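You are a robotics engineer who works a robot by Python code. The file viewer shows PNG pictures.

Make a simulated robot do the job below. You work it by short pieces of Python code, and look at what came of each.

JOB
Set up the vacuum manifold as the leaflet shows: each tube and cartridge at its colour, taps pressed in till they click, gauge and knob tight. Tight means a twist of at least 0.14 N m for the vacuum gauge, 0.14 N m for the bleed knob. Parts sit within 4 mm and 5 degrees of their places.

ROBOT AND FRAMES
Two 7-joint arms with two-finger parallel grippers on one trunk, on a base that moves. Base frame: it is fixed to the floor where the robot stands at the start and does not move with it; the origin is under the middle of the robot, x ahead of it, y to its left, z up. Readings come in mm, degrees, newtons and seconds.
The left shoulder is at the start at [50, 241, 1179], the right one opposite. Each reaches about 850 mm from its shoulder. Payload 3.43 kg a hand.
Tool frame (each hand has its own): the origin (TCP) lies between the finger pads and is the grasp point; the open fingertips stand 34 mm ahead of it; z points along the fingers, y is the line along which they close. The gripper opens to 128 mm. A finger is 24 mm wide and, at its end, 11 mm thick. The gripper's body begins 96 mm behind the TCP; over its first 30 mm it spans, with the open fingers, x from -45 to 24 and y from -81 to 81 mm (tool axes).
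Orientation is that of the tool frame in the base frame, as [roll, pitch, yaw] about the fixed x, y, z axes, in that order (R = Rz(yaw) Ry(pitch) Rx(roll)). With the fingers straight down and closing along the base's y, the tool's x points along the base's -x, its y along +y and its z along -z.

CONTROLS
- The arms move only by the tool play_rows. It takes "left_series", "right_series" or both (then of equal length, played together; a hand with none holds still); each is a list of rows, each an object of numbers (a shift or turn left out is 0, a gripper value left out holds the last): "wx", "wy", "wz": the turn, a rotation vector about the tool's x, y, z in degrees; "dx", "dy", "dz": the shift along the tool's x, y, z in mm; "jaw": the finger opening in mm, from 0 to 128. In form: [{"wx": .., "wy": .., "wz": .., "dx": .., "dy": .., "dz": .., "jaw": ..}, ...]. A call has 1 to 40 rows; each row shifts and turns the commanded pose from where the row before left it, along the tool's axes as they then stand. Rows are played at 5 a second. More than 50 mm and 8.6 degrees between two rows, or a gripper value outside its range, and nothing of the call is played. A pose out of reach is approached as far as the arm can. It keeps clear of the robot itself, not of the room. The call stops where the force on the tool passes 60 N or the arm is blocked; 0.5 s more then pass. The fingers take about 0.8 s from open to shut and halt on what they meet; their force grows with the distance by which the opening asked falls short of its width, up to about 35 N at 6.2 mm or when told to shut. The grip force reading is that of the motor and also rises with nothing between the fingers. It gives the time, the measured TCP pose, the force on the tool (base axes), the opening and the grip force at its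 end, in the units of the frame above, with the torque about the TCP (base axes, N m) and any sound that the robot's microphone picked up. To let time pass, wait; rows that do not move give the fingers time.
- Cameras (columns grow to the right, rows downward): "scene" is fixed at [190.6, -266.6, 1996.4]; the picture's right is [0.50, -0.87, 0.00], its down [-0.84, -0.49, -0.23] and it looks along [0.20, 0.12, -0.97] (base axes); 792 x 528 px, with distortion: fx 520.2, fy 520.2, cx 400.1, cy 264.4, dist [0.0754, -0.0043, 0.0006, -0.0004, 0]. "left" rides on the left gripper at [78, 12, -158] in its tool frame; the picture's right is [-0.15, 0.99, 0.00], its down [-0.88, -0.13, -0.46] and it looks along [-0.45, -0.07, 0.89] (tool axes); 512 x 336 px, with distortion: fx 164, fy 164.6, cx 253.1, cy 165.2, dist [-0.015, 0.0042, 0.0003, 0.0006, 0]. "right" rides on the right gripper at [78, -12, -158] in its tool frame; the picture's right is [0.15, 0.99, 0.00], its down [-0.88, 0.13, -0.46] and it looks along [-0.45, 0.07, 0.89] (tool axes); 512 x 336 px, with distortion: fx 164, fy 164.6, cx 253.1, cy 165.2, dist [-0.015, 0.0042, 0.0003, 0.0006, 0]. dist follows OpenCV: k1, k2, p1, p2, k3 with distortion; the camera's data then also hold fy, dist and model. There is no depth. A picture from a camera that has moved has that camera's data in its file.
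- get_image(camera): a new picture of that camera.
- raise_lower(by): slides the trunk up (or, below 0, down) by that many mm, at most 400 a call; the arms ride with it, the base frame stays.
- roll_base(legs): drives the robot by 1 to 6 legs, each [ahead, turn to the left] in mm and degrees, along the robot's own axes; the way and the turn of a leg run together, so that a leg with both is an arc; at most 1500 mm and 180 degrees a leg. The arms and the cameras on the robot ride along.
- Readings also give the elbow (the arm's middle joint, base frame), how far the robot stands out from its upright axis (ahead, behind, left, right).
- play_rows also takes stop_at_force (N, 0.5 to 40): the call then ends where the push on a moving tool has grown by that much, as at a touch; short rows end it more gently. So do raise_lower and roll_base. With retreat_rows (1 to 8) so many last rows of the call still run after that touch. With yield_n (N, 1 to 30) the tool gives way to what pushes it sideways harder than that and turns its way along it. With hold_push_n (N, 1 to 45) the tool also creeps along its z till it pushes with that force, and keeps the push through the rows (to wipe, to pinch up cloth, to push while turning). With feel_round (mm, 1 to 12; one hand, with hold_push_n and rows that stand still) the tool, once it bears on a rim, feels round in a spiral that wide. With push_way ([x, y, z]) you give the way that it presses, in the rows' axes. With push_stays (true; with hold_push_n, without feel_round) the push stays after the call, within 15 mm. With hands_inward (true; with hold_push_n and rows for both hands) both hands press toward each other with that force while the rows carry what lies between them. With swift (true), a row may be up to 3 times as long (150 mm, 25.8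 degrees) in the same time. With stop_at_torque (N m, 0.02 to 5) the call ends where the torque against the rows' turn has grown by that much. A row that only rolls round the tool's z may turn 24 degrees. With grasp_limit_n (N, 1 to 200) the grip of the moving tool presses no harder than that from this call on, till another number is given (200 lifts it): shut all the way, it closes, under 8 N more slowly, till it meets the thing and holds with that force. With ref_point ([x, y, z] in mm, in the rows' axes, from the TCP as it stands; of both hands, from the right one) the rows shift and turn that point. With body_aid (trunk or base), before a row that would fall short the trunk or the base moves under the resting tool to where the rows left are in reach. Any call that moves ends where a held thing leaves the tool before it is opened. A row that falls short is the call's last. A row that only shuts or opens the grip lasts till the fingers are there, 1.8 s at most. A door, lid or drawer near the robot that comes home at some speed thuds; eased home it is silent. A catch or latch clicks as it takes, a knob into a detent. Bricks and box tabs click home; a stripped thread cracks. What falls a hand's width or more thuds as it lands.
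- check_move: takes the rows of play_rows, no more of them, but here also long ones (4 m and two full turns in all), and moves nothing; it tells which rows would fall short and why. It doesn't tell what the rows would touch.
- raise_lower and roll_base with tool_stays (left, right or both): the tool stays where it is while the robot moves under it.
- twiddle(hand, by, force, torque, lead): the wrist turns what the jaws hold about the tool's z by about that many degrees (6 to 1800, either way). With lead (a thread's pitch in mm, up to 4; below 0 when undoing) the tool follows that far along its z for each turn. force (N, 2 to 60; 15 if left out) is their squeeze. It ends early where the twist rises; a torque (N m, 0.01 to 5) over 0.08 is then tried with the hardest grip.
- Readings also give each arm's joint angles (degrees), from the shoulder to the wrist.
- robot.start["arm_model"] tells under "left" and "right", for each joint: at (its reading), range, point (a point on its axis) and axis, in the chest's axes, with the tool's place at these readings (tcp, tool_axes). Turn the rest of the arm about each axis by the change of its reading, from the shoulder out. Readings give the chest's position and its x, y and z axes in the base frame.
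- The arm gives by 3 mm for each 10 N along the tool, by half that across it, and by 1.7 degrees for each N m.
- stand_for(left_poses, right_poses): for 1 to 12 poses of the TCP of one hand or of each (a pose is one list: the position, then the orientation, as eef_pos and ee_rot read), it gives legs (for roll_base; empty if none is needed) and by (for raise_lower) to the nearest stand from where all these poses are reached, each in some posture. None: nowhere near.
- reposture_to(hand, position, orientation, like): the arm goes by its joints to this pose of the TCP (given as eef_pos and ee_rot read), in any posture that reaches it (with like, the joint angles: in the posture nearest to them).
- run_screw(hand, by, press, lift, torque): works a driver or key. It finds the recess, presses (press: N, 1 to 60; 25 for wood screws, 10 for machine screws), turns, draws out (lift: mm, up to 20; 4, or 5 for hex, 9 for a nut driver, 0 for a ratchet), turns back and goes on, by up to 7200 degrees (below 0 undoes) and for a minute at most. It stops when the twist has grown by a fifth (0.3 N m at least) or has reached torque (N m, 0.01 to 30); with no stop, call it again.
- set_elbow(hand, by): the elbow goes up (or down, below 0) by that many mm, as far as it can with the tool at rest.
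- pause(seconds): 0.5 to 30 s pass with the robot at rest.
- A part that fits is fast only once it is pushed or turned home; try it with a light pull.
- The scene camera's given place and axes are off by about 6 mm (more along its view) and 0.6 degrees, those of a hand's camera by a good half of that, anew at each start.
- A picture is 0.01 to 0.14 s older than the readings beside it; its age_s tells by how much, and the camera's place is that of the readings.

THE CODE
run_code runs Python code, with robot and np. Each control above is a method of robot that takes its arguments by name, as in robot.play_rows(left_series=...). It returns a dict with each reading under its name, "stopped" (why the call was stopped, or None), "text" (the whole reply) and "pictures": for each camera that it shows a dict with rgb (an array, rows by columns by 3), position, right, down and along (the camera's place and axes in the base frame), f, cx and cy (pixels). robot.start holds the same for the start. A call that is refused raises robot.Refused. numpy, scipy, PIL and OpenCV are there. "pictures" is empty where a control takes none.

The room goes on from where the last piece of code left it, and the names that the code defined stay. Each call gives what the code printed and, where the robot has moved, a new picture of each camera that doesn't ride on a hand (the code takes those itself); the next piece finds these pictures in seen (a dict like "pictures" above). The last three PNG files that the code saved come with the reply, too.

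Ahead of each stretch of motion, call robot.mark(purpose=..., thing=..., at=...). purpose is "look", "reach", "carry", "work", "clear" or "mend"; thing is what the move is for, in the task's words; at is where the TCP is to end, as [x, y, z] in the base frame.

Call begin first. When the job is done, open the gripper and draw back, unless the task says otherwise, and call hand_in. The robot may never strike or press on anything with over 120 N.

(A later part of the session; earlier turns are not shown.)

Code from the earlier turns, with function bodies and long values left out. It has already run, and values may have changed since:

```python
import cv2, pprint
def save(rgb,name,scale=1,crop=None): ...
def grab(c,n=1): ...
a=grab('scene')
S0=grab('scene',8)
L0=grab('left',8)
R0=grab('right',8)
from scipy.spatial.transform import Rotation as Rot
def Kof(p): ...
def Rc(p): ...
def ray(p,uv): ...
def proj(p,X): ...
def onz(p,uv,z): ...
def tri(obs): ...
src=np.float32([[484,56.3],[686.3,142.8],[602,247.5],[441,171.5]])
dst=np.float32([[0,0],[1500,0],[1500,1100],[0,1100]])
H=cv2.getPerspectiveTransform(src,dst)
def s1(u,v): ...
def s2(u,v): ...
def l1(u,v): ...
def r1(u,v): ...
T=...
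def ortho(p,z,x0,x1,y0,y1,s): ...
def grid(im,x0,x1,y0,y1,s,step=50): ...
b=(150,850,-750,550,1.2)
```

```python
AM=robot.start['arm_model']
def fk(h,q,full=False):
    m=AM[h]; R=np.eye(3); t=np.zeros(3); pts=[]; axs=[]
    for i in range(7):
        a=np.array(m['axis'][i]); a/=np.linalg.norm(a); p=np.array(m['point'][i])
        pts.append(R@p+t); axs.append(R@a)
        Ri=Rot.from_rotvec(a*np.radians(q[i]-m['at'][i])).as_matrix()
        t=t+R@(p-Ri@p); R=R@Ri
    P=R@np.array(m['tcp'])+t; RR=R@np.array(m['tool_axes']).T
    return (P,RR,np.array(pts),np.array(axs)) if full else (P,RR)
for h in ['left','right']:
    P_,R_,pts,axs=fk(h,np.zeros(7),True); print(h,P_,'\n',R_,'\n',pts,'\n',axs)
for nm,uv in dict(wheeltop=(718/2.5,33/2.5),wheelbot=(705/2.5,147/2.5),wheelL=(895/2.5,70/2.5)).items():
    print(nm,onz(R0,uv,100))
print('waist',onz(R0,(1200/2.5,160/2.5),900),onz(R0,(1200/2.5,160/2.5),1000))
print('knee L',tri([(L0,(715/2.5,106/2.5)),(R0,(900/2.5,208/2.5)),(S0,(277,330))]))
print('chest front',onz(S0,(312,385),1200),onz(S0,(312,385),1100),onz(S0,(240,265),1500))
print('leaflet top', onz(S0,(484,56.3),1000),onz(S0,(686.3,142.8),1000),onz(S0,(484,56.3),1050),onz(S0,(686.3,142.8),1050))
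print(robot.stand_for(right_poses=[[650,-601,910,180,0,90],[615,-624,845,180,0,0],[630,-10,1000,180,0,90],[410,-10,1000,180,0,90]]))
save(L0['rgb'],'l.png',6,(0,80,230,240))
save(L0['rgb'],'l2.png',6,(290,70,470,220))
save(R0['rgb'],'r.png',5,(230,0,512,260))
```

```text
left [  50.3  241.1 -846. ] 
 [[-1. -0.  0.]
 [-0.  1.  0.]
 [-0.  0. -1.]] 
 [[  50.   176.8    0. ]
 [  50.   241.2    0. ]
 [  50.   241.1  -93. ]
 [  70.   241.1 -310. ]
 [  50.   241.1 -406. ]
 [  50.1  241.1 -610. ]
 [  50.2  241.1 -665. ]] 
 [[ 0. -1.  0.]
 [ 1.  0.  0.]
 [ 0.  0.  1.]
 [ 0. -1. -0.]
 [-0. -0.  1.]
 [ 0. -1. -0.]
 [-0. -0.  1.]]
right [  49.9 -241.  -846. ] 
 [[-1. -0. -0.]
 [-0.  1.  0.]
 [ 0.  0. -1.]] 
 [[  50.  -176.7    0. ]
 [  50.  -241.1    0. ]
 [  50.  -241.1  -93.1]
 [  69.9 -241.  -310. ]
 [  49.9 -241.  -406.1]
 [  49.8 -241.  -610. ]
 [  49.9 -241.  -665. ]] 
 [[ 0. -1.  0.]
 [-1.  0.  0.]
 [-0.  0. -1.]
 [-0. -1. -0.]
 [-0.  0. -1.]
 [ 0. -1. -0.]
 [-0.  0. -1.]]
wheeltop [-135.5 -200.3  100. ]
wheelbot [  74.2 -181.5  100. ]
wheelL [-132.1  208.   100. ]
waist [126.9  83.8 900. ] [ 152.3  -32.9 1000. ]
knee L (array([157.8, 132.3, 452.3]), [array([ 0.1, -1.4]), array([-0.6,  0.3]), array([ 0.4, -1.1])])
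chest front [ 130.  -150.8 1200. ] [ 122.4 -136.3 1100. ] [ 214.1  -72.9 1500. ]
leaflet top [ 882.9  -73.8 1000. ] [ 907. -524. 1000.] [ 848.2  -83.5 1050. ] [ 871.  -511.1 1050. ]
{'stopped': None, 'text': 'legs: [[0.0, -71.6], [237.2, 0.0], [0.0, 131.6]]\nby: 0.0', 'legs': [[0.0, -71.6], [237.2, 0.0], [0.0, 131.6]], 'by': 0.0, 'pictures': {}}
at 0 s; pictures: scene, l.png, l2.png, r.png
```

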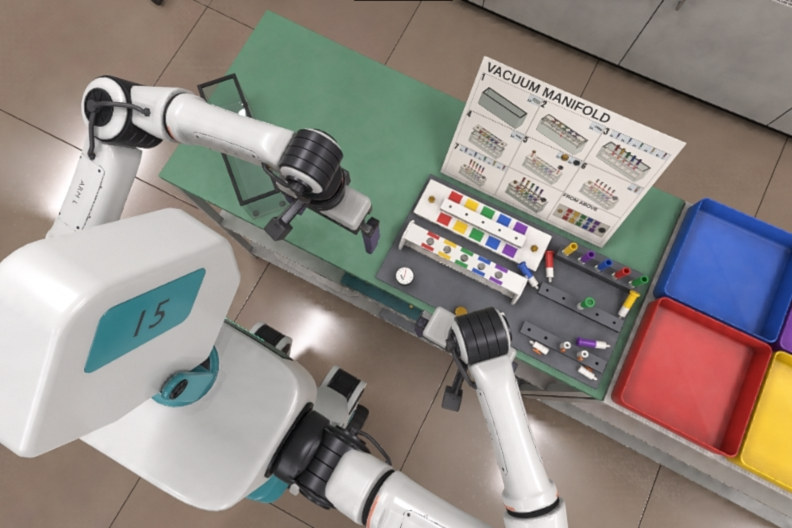

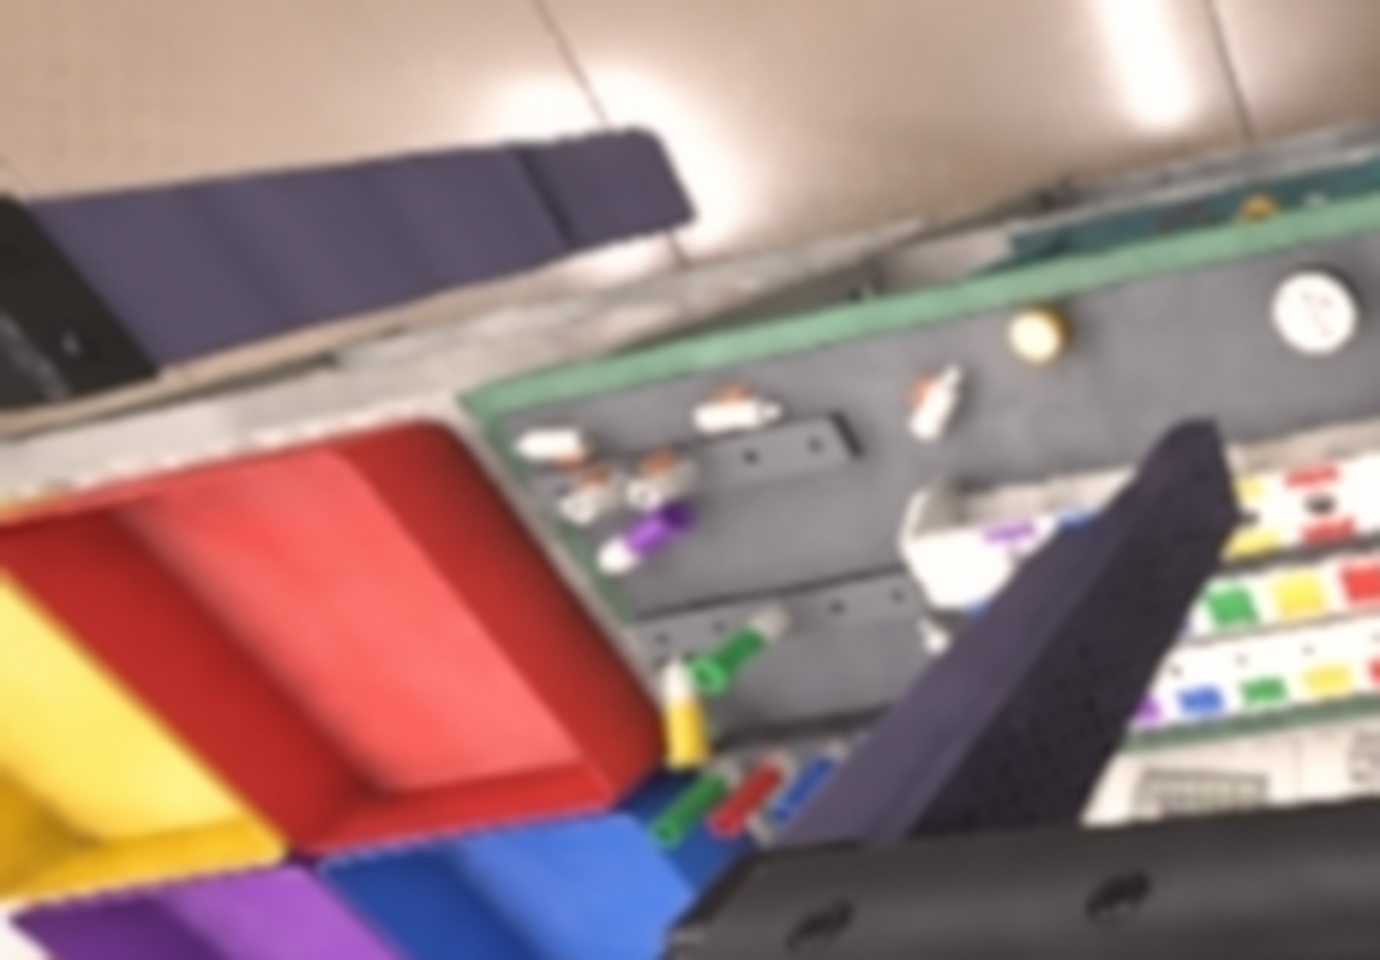

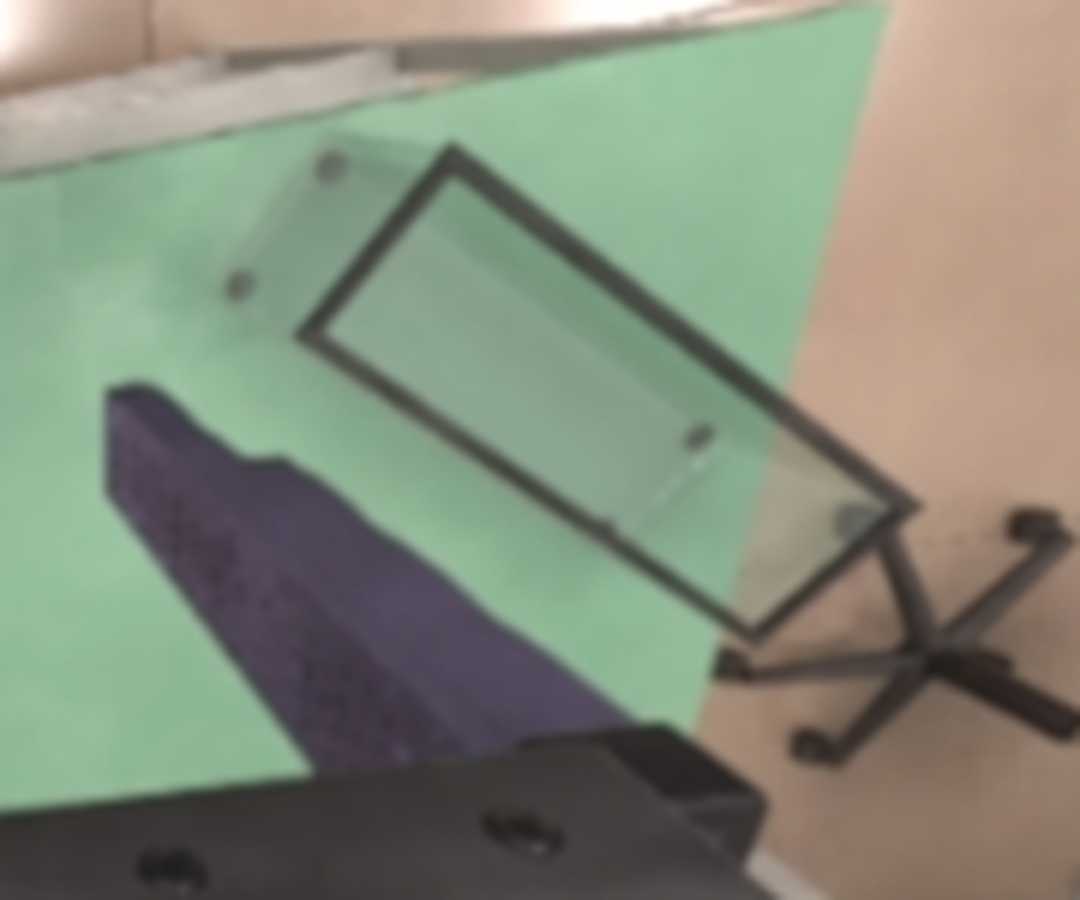

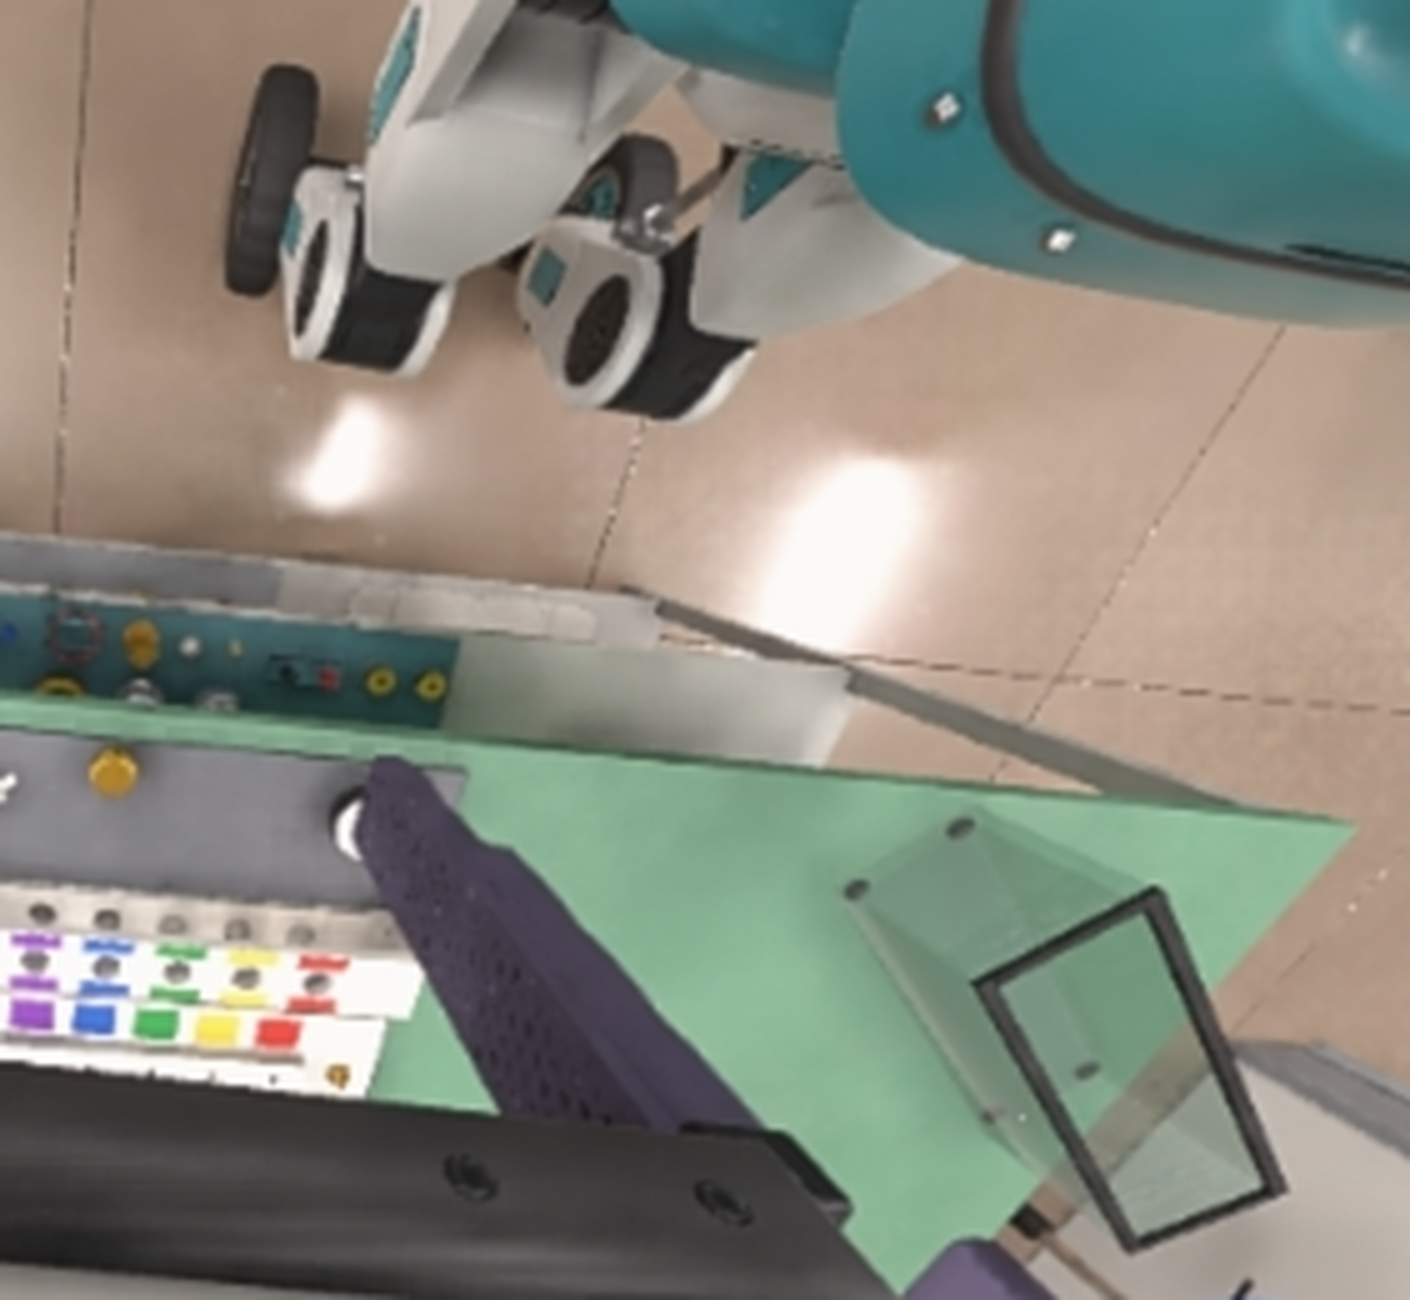

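```python
from scipy.spatial.transform import Slerp
ST=dict(robot.start)
def upd(r):
    for k,v in r.items():
        if k not in('pictures',): ST[k]=v
    return r
def pose(h):
    return np.array(ST[h+'_eef_pos'],float),Rot.from_euler('xyz',ST[h+'_ee_rot'],degrees=True).as_matrix()
def Rz(a): return Rot.from_euler('z',a,degrees=True).as_matrix()
def az(a): return np.array([np.cos(np.radians(a)),np.sin(np.radians(a)),0.])
def Rxz(x,z):
    z=np.array(z,float);z/=np.linalg.norm(z);x=np.array(x,float);x=x-z*(x@z);x/=np.linalg.norm(x);return np.array([x,np.cross(z,x),z]).T
def down(a,tilt=0):
    # tool x toward azimuth a; tilt>0 leans the hand's body toward that azimuth
    t=np.radians(tilt); z=-np.cos(t)*np.array([0,0,1.])-np.sin(t)*az(a); return Rxz(az(a)*np.cos(t)-np.sin(t)*np.array([0,0,1.]),z)
for h,p in (('left',L0),('right',R0)):
    t,R=pose(h); print(h,np.round(R.T@(p['position']-t),2).tolist(),np.round(R.T@Rc(p),4).T.tolist())
LIM={h:np.array(AM[h]['range']) for h in AM}
def ik_step(h,q,P,R,it=30):
    q=np.array(q,float); lo,hi=LIM[h].T
    for _ in range(it):
        p,r,pts,axs=fk(h,q,True)
        e=np.r_[P-p,Rot.from_matrix(R@r.T).as_rotvec()*300]
        if np.linalg.norm(e)<.3: break
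        J=np.vstack([np.cross(axs,p-pts).T,axs.T*300])
        w=np.ones(7)
        for k in range(3):
            dq=np.degrees(w*((J*w).T@np.linalg.solve((J*w)@(J*w).T+25*np.eye(6),e)))
            bad=((q+dq>hi)&(dq>0)|(q+dq<lo)&(dq<0))&(w>0)&((q>hi-.5)|(q<lo+.5))
            if not bad.any(): break
            w[bad]=0
        dq*=min(1,15/np.abs(dq).max()); q=np.clip(q+dq,lo,hi)
    p,r=fk(h,q); return q,np.linalg.norm(np.r_[P-p,Rot.from_matrix(R@r.T).as_rotvec()*300])
def tochest(base,P,R,cz=1178.6):
    B=Rz(base[2]); return B.T@(np.array(P,float)-[base[0],base[1],cz]),B.T@R
def best_ik(h,base,P,R,n=12):
    Pc,Rc_=tochest(base,P,R); lo,hi=LIM[h].T; best=None; rng=np.random.default_rng(0)
    for i in range(n):
        q0=np.array([rng.uniform(0,100),rng.uniform(10,100),rng.uniform(-70,70),rng.uniform(40,110),rng.uniform(-90,90),rng.uniform(-90,90),rng.uniform(-150,150)])
        q,e=ik_step(h,q0,Pc,Rc_,60); m=np.min(np.minimum(q-lo,hi-q))
        s=m if e<1 else -e
        if best is None or s>best[0]: best=(s,q)
    return best
base=(110,-48,12)
tests={'rack':([510,-252,880],down(92)),'tubeG':([650,-601,910],down(92)),'lid':([616,-250,855],down(92)),
'red':([610,-431,840],down(25,10)),'yel':([615,-624,840],down(-5,5)),'pur':([497,-593,840],down(113,30)),'tapA':([429,-510,830],down(-93,40)),'tapB':([431,-595,830],down(87,40)),
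'tankrack':([550,60,900],down(150)),'holeP':([623,18,1000],down(150)),'holeR':([477,102,1000],down(60)),
'horR':([477,102,1020],Rxz([0,0,1],az(70))),'horP':([623,18,1020],Rxz([0,0,1],az(70)))}
for k,(P_,R_) in tests.items():
    s,q=best_ik('right',base,P_,R_); print(k,round(s,1),q)
```

```text
left [77.1, 13.42, -158.92] [[-0.1443, 0.9895, -0.0007], [-0.8814, -0.1289, -0.4544], [-0.4498, -0.0649, 0.8908]]
right [77.98, -10.41, -158.28] [[0.1461, 0.9893, -0.0024], [-0.8806, 0.1289, -0.456], [-0.4508, 0.0687, 0.89]]
rack 17.0 [-48.6 128.1  25.8 127.  -86.   52.9 -20.3]
tubeG 32.3 [ 91.3  19.9  98.8  59.2 -95.8 -82.7  21.4]
lid 17.0 [  49.3   52.5  -51.8  101.5 -112.4   98.   -40.7]
red 18.4 [ 103.9   67.7 -128.6   86.4  -82.1   74.8    2.1]
yel 37.8 [ 86.5  26.1 109.2  53.5  77.4  76.3 -60.8]
pur 25.8 [  78.7  106.3 -108.6  118.2   45.6  -68.2  107.1]
tapA 41.1 [ 32.1 105.9 -86.7  86.2 -19.6  62.1  44.2]
tapB 8.6 [ 105.9    9.2  138.4  121.9    8.7  -16.6 -103.8]
tankrack 25.8 [ 83.2   9.2 -89.   84.5 -96.6  89.2 -62.7]
holeP 22.3 [ 97.7  13.6 -91.   74.6 -83.   92.7 -76.9]
holeR 23.6 [ 108.4    0.6  -99.5   88.6  108.9  -81.6 -143. ]
horR 13.0 [  -7.8   -0.2  -25.3  131.  -132.5   47.4  -40.7]
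horP 32.3 [ 16.2  28.5 -22.5 111.7 -93.4  34.1 -46.1]
at 0 s; pictures: none, as the robot has not moved
```

```python
DB=[]
def snap(c,tag='',n=4):
    p=grab(c,n); p['cam']=c; p['tag']=tag
    if c!='scene':
        p['tcp'],p['R']=pose(c); p['w']=ST[c+'_width']
    p['id']=len(DB); DB.append(p); return p
for c,p in (('scene',S0),('left',L0),('right',R0)):
    p['cam']=c;p['tag']='start';p['id']=len(DB)
    if c!='scene': p['tcp'],p['R']=pose(c);p['w']=128
    DB.append(p)
robot.mark(purpose='reach',thing='tank and parts on the bench',at=[481,-15,1167])
r=upd(robot.roll_base(legs=[[0,-57],[128,69]])); print(r['text'])
S1=snap('scene');L1=snap('left');R1=snap('right')
for h,p in (('left',L1),('right',R1)):
    t,R=pose(h); print(h,np.round(R.T@(p['position']-t),2).tolist(),np.round(R.T@Rc(p),4).T.tolist())
save(L1['rgb'],'l.png',2.5);save(R1['rgb'],'r.png',2.5)
```

```text
time: 9.7
left_eef_pos: [455.7, -107.9, 1167.0]
left_ee_rot: [179.9, 0.0, 178.2]
left_force: [0.5, 0.4, 0.2]
left_moment: [0.03, -0.03, 0.0]
left_width: 128.0
left_gripper_force: 0.1
left_joint angles: [116.2, 3.7, -79.1, 83.0, -64.7, 104.5, -94.9]
left_elbow: [425.1, 179.1, 1320.0]
right_eef_pos: [373.7, -386.7, 1100.2]
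right_ee_rot: [180.0, 0.0, 178.1]
right_force: [0.1, -0.4, 0.5]
right_moment: [0.02, -0.01, -0.03]
right_width: 128.1
right_gripper_force: 0.2
right_joint angles: [-5.7, 110.4, 31.5, 127.6, -58.4, 96.2, -133.8]
right_elbow: [147.6, -580.7, 1296.5]
trunk travel left (down, up): [-350.0, 51.0]
robot x, y, heading: [87.3, -53.9, -2.1]
stands out: [415.0, 280.0, 300.0, 600.0]
chest position: [87.9, -51.1, 1179.4]
chest axes: [[0.9995, -0.033, 0.0], [0.033, 0.9995, 0.0], [0.0, 0.0, 1.0]]
stops so far: 1
stopped in leg 2: the robot was blocked (the scanner: something stands in the base's way); the commanded pose is now the measured one
left [76.21, 12.19, -157.28] [[-0.1486, 0.9889, 0.0013], [-0.8806, -0.1317, -0.4551], [-0.4499, -0.0688, 0.8904]]
right [78.0, -10.39, -157.9] [[0.1445, 0.9895, 0.0001], [-0.8805, 0.1286, -0.4563], [-0.4515, 0.0658, 0.8898]]
at 10 s; pictures: scene, l.png, r.png
```

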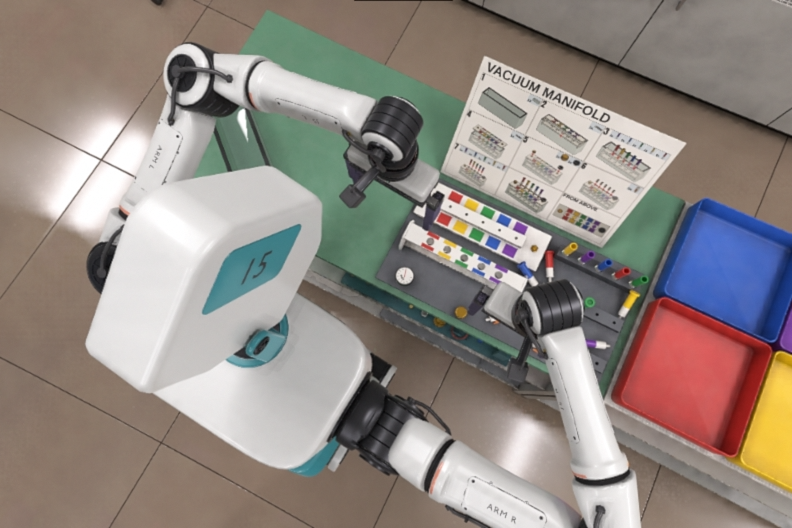

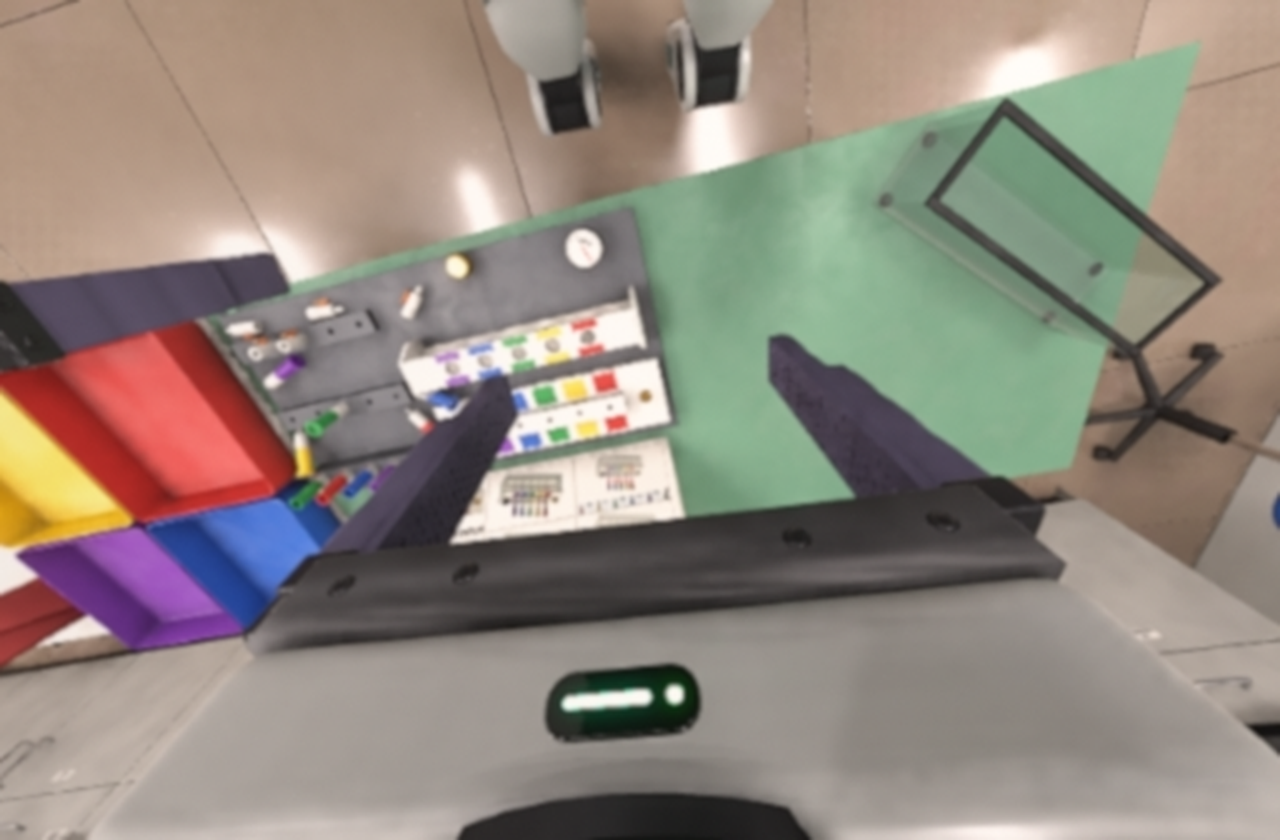

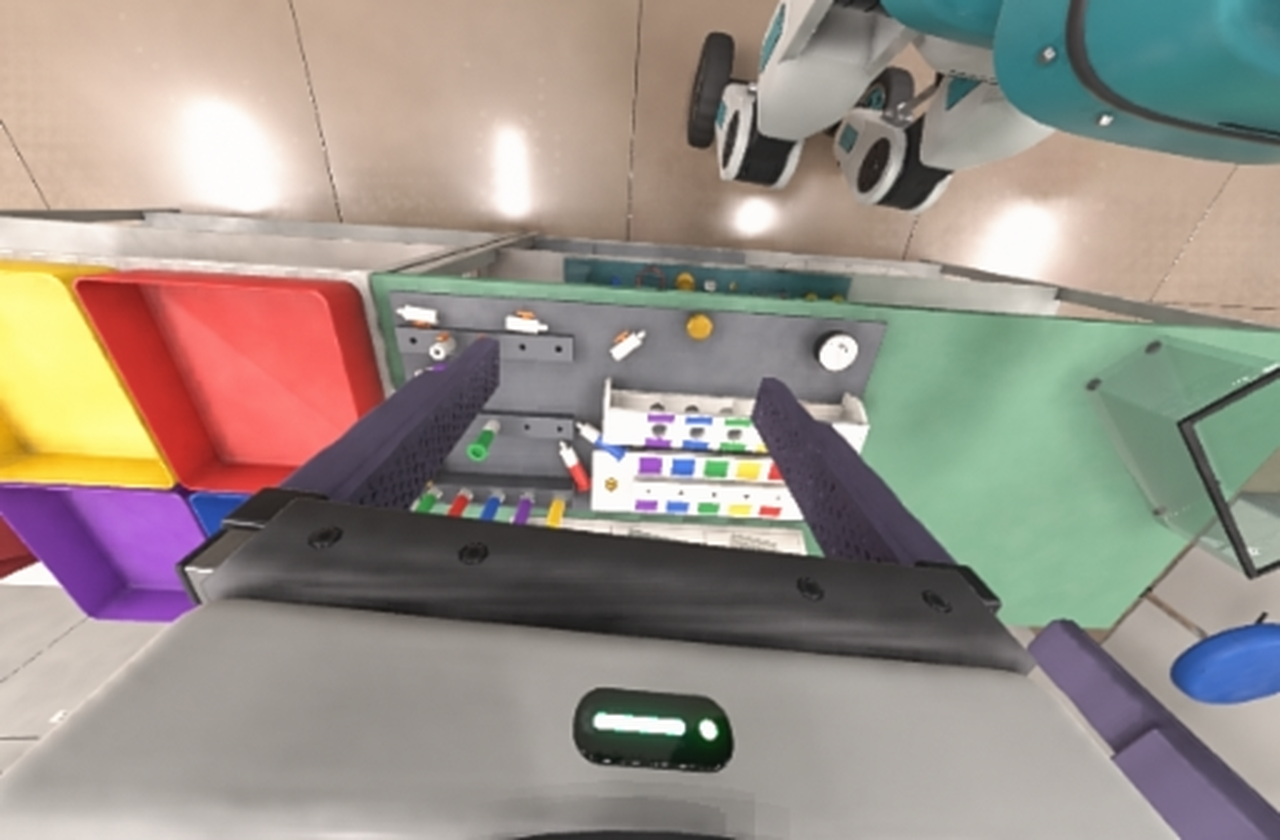

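```python
robot.mark(purpose='reach',thing='tank and parts on the bench',at=[455,8,1167])
r=upd(robot.roll_base(legs=[[0,18]])); print(r['text'])
S2=snap('scene');L2=snap('left');R2=snap('right')
for h,p in (('left',L2),('right',R2)):
    t,R=pose(h); print(h,np.round(R.T@(p['position']-t),2).tolist(),np.round(R.T@Rc(p),4).T.tolist())
save(L2['rgb'],'l.png',2.5);save(R2['rgb'],'r.png',2.5)
```

```text
time: 11.2
left_eef_pos: [454.2, 10.3, 1166.6]
left_ee_rot: [180.0, 0.0, -163.7]
left_force: [-0.1, -0.1, 0.2]
left_moment: [0.03, -0.01, 0.0]
left_width: 128.0
left_gripper_force: 0.0
left_joint angles: [116.2, 3.8, -79.1, 83.1, -64.7, 104.4, -94.8]
left_elbow: [333.7, 274.1, 1318.1]
right_eef_pos: [464.1, -280.4, 1100.7]
right_ee_rot: [-180.0, 0.0, -163.8]
right_force: [-0.5, -0.7, -0.5]
right_moment: [0.02, -0.03, -0.01]
right_width: 128.1
right_gripper_force: 0.0
right_joint angles: [-5.7, 110.4, 31.5, 127.6, -58.4, 96.2, -133.8]
right_elbow: [309.9, -536.7, 1294.3]
trunk travel left (down, up): [-350.0, 51.0]
robot x, y, heading: [86.8, -50.6, 16.2]
stands out: [414.0, 280.0, 300.0, 600.0]
chest position: [87.8, -51.5, 1179.4]
chest axes: [[0.96, 0.2801, 0.0001], [-0.2801, 0.96, 0.0004], [0.0, -0.0004, 1.0]]
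stops so far: 1
left [75.31, 11.81, -159.3] [[-0.1472, 0.9891, 0.0009], [-0.8808, -0.1307, -0.4552], [-0.4501, -0.0678, 0.8904]]
right [78.66, -11.61, -159.3] [[0.145, 0.9894, -0.0024], [-0.8798, 0.1278, -0.4578], [-0.4527, 0.0685, 0.889]]
at 11 s; pictures: scene, l.png, r.png
```

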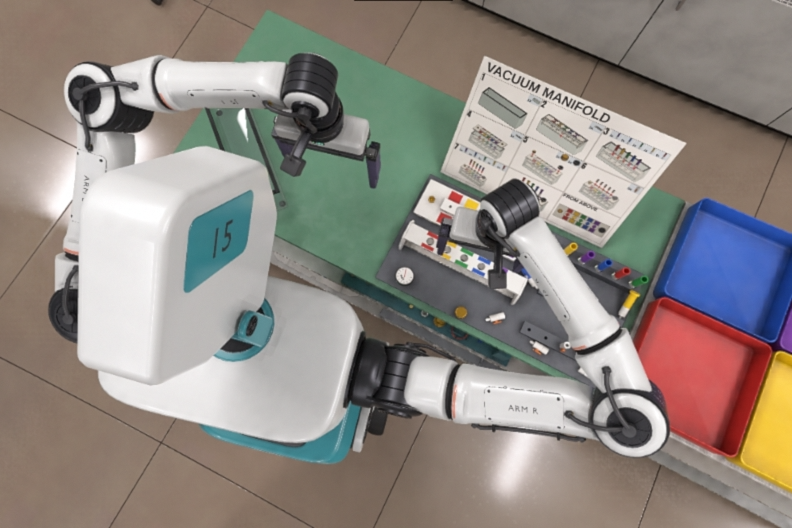

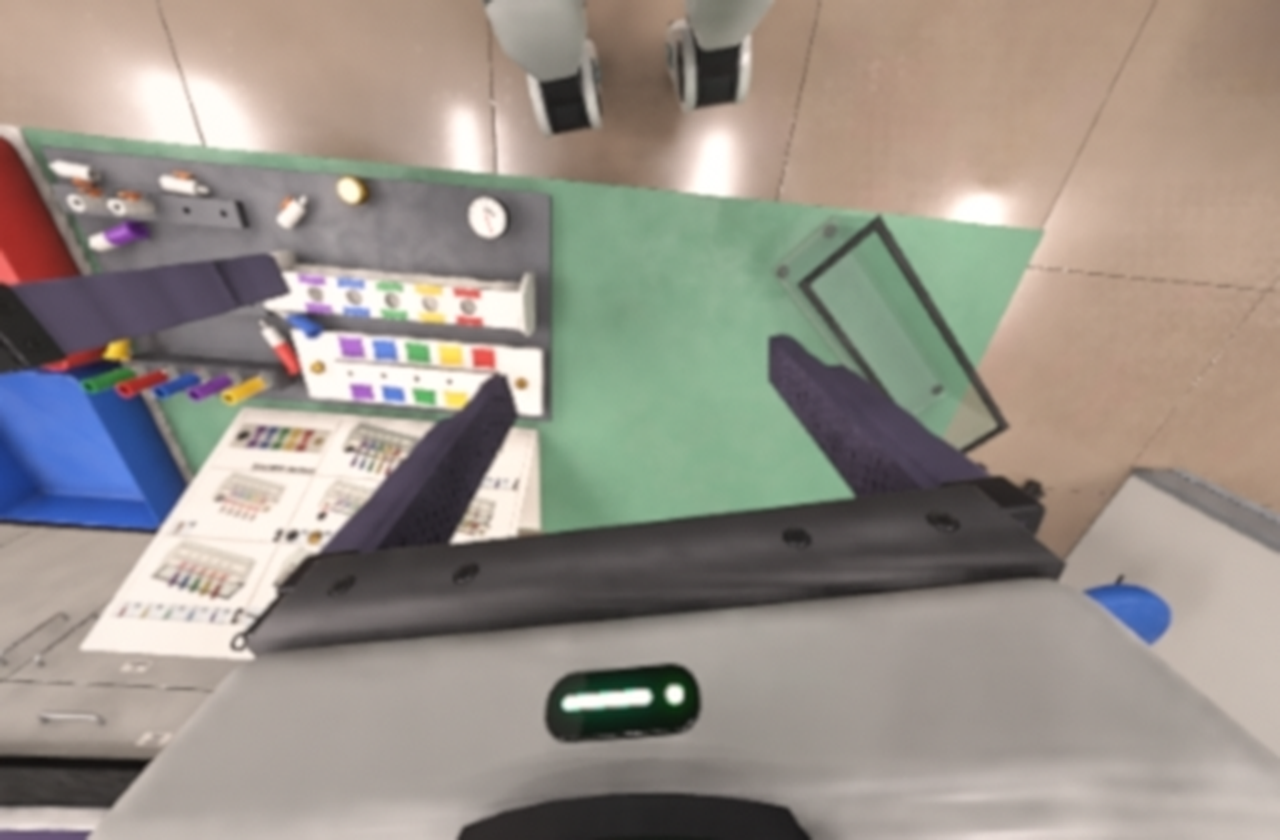

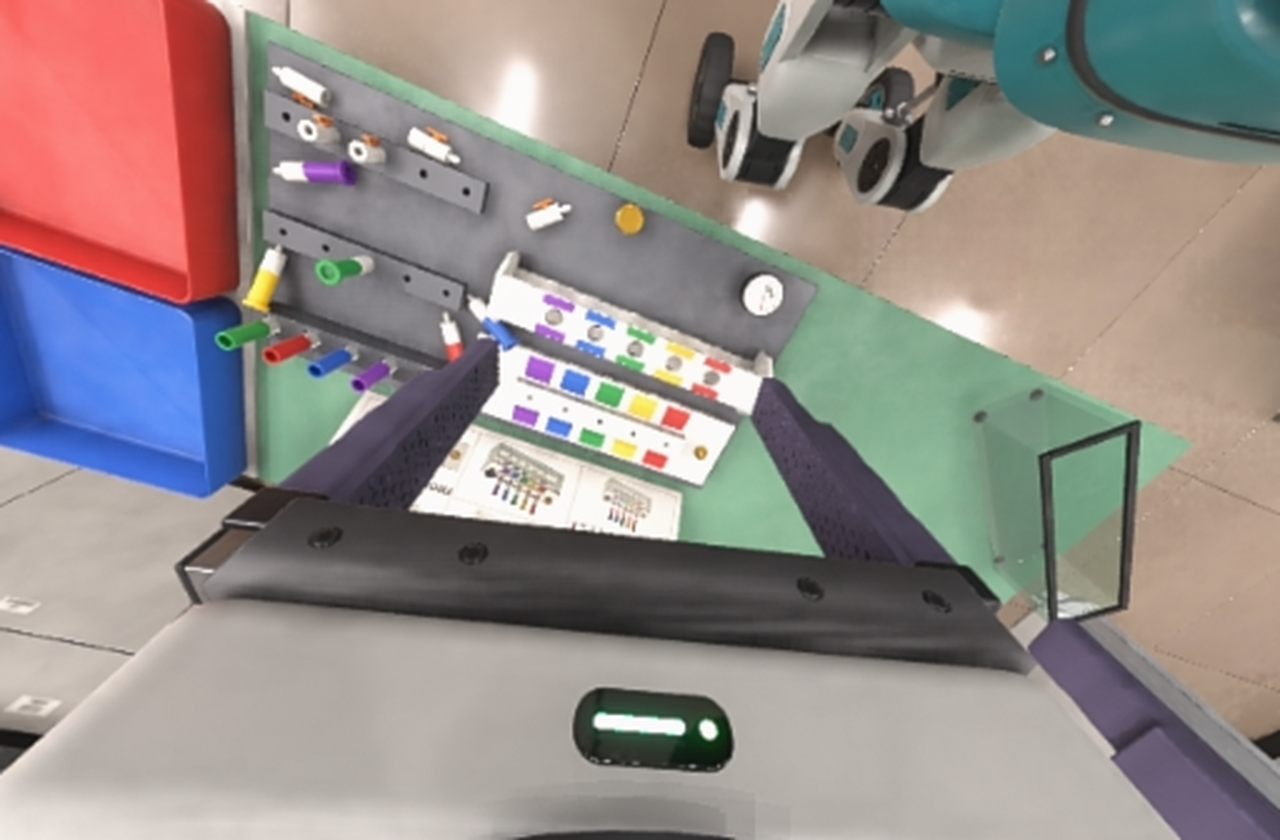

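```python
BASE=(87.5,-51.5,16.25)
JAW={'left':128.,'right':128.}
def W(p,R=None,jaw=None,v=235,w=41): return dict(p=np.array(p,float),R=R,jaw=jaw,v=v,w=w)
def dense(h,wps,start=None,sm=1.6):
    p0,R0_=pose(h) if start is None else start; j0=JAW[h]
    K=20; Ps=[p0];Rs=[R0_];Js=[j0]
    for wp in wps:
        p1=wp['p'];R1_=R0_ if wp['R'] is None else wp['R'];j1=j0 if wp['jaw'] is None else wp['jaw']
        rv=Rot.from_matrix(R1_@R0_.T).as_rotvec()
        n=max(2,int(np.ceil(K*5*max(np.linalg.norm(p1-p0)/wp['v'],np.degrees(np.linalg.norm(rv))/wp['w'],abs(j1-j0)/170))))
        for s in np.arange(1,n+1)/n:
            Ps.append(p0+(p1-p0)*s);Rs.append(Rot.from_rotvec(rv*s).as_matrix()@R0_);Js.append(j0+(j1-j0)*s)
        p0,R0_,j0=p1,R1_,j1
    Q=Rot.from_matrix(np.array(Rs)).as_quat()
    for i in range(1,len(Q)):
        if Q[i]@Q[i-1]<0: Q[i]*=-1
    A=np.c_[np.array(Ps),Q,Js]; m=max(1,int(sm*K))
    A=np.r_[np.repeat(A[:1],m-1,0),A,np.repeat(A[-1:],m-1,0)]
    A=np.array([np.convolve(A[:,i],np.ones(m)/m,'valid') for i in range(8)]).T
    return A,int(np.ceil((len(A)-1)/K))
def sample(A,n):
    t=np.linspace(0,len(A)-1,n+1); B=np.array([np.interp(t,np.arange(len(A)),A[:,i]) for i in range(8)]).T
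    return B[:,:3],Rot.from_quat(B[:,3:7]).as_matrix(),B[:,7]
def torows(Ps,Rs,Js,jaw=True):
    rows=[]
    for i in range(1,len(Ps)):
        d=Rs[i-1].T@(Ps[i]-Ps[i-1]); w=Rot.from_matrix(Rs[i-1].T@Rs[i]).as_rotvec(degrees=True)
        row=dict(dx=float(d[0]),dy=float(d[1]),dz=float(d[2]),wx=float(w[0]),wy=float(w[1]),wz=float(w[2]))
        if jaw: row['jaw']=float(np.clip(Js[i],0,128))
        rows.append(row)
    return rows
def plan(left=None,right=None,sm=1.6):
    D={h:dense(h,w,sm=sm) for h,w in (('left',left),('right',right)) if w}
    n=max(d[1] for d in D.values()); out={}
    for h,(A,_) in D.items():
        out[h+'_series']=torows(*sample(A,n),jaw=any(w['jaw'] is not None for w in (left if h=='left' else right)))
    return out
def brief(r,hs=('left','right')):
    for h in hs:
        print(h,'pos',r[h+'_eef_pos'],'rot',r[h+'_ee_rot'],'F',r[h+'_force'],'M',r[h+'_moment'],'w',r[h+'_width'],'gf',r[h+'_gripper_force'],'q',r[h+'_joint angles'])
    known=('time','left_','right_','trunk','robot x','stands','chest axes','stops so far')
    for l in r['text'].split('\n'):
        if not l.startswith(known): print('  >',l)
def check(pl):
    if len(next(iter(pl.values())))>40:
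        print('too long to check in one:',len(next(iter(pl.values()))))
        pl={k:v[:40] for k,v in pl.items()}
    r=robot.check_move(**pl); print('check:',len(next(iter(pl.values()))),'rows;',r['text']); return r
def play(pl,quiet=False,**kw):
    n=len(next(iter(pl.values())))
    for i in range(0,n,40):
        r=upd(robot.play_rows(**{k:v[i:i+40] for k,v in pl.items()},**kw))
        for k,v in pl.items():
            for row in v[i:i+40]:
                if 'jaw' in row: JAW[k.split('_')[0]]=row['jaw']
        if r['stopped']: break
    if not quiet: brief(r,[k.split('_')[0] for k in pl])
    return r
pl=plan(left=[W([490,330,985],down(232))],right=[W([510,-252,955],down(92.8),jaw=76)])
c=check(pl); print({k:v for k,v in c.items() if k!='text'})
```

```text
check: 15 rows; every row is in reach
{'stopped': None, 'every row is in reach': '', 'pictures': {}}
at 11 s; pictures: scene
```

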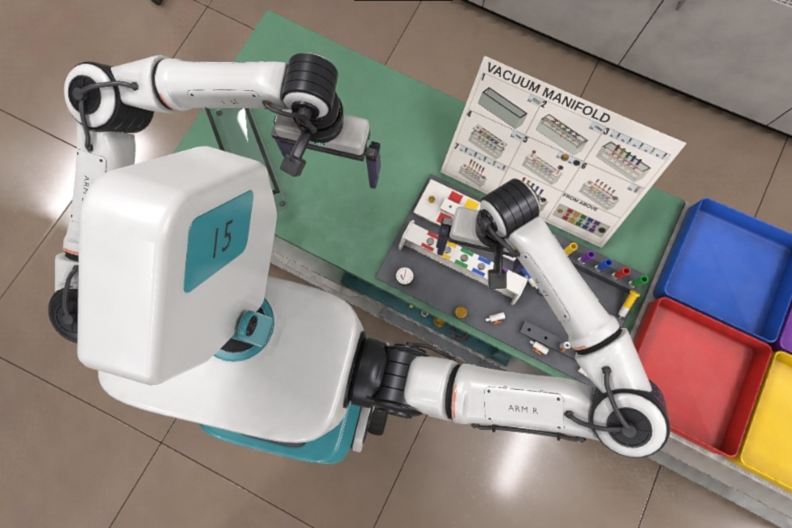

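```python
robot.mark(purpose='reach',thing='tank',at=[490,330,900])
r=play(pl)
S3=snap('scene');L3=snap('left');R3=snap('right')
for h,p in (('left',L3),('right',R3)):
    t,R=pose(h); print(h,np.round(R.T@(p['position']-t),2).tolist(),np.round(R.T@Rc(p),4).T.tolist())
save(L3['rgb'],'l.png',3,(0,0,512,260));save(R3['rgb'],'r.png',3,(0,0,512,260))
```

```text
left pos [490.6, 330.9, 984.4] rot [-179.9, 0.1, -128.1] F [0.0, 0.2, 1.3] M [-0.01, 0.0, -0.05] w 128.0 gf 0.0 q [98.7, 47.6, -94.8, 94.2, -84.2, 91.1, -98.1]
right pos [510.4, -252.0, 955.5] rot [179.8, 0.0, 92.8] F [-0.8, 0.0, 0.4] M [0.06, 0.0, -0.05] w 79.8 gf 0.1 q [-27.5, 126.7, 16.7, 127.4, -71.5, 59.1, -29.9]
  > left joints allow a turn about the tool's z of: [70.0, -270.0]
  > right joints allow a turn about the tool's z of: [210.0, -140.0]
  > chest position: [87.3, -50.9, 1180.5]
left [77.86, 11.53, -158.26] [[-0.1491, 0.9888, 0.0009], [-0.8798, -0.1322, -0.4567], [-0.4515, -0.0689, 0.8896]]
right [79.13, -12.39, -159.14] [[0.1457, 0.9893, 0.0009], [-0.8806, 0.1302, -0.4555], [-0.4508, 0.0656, 0.8902]]
at 15 s; pictures: scene, l.png, r.png
```

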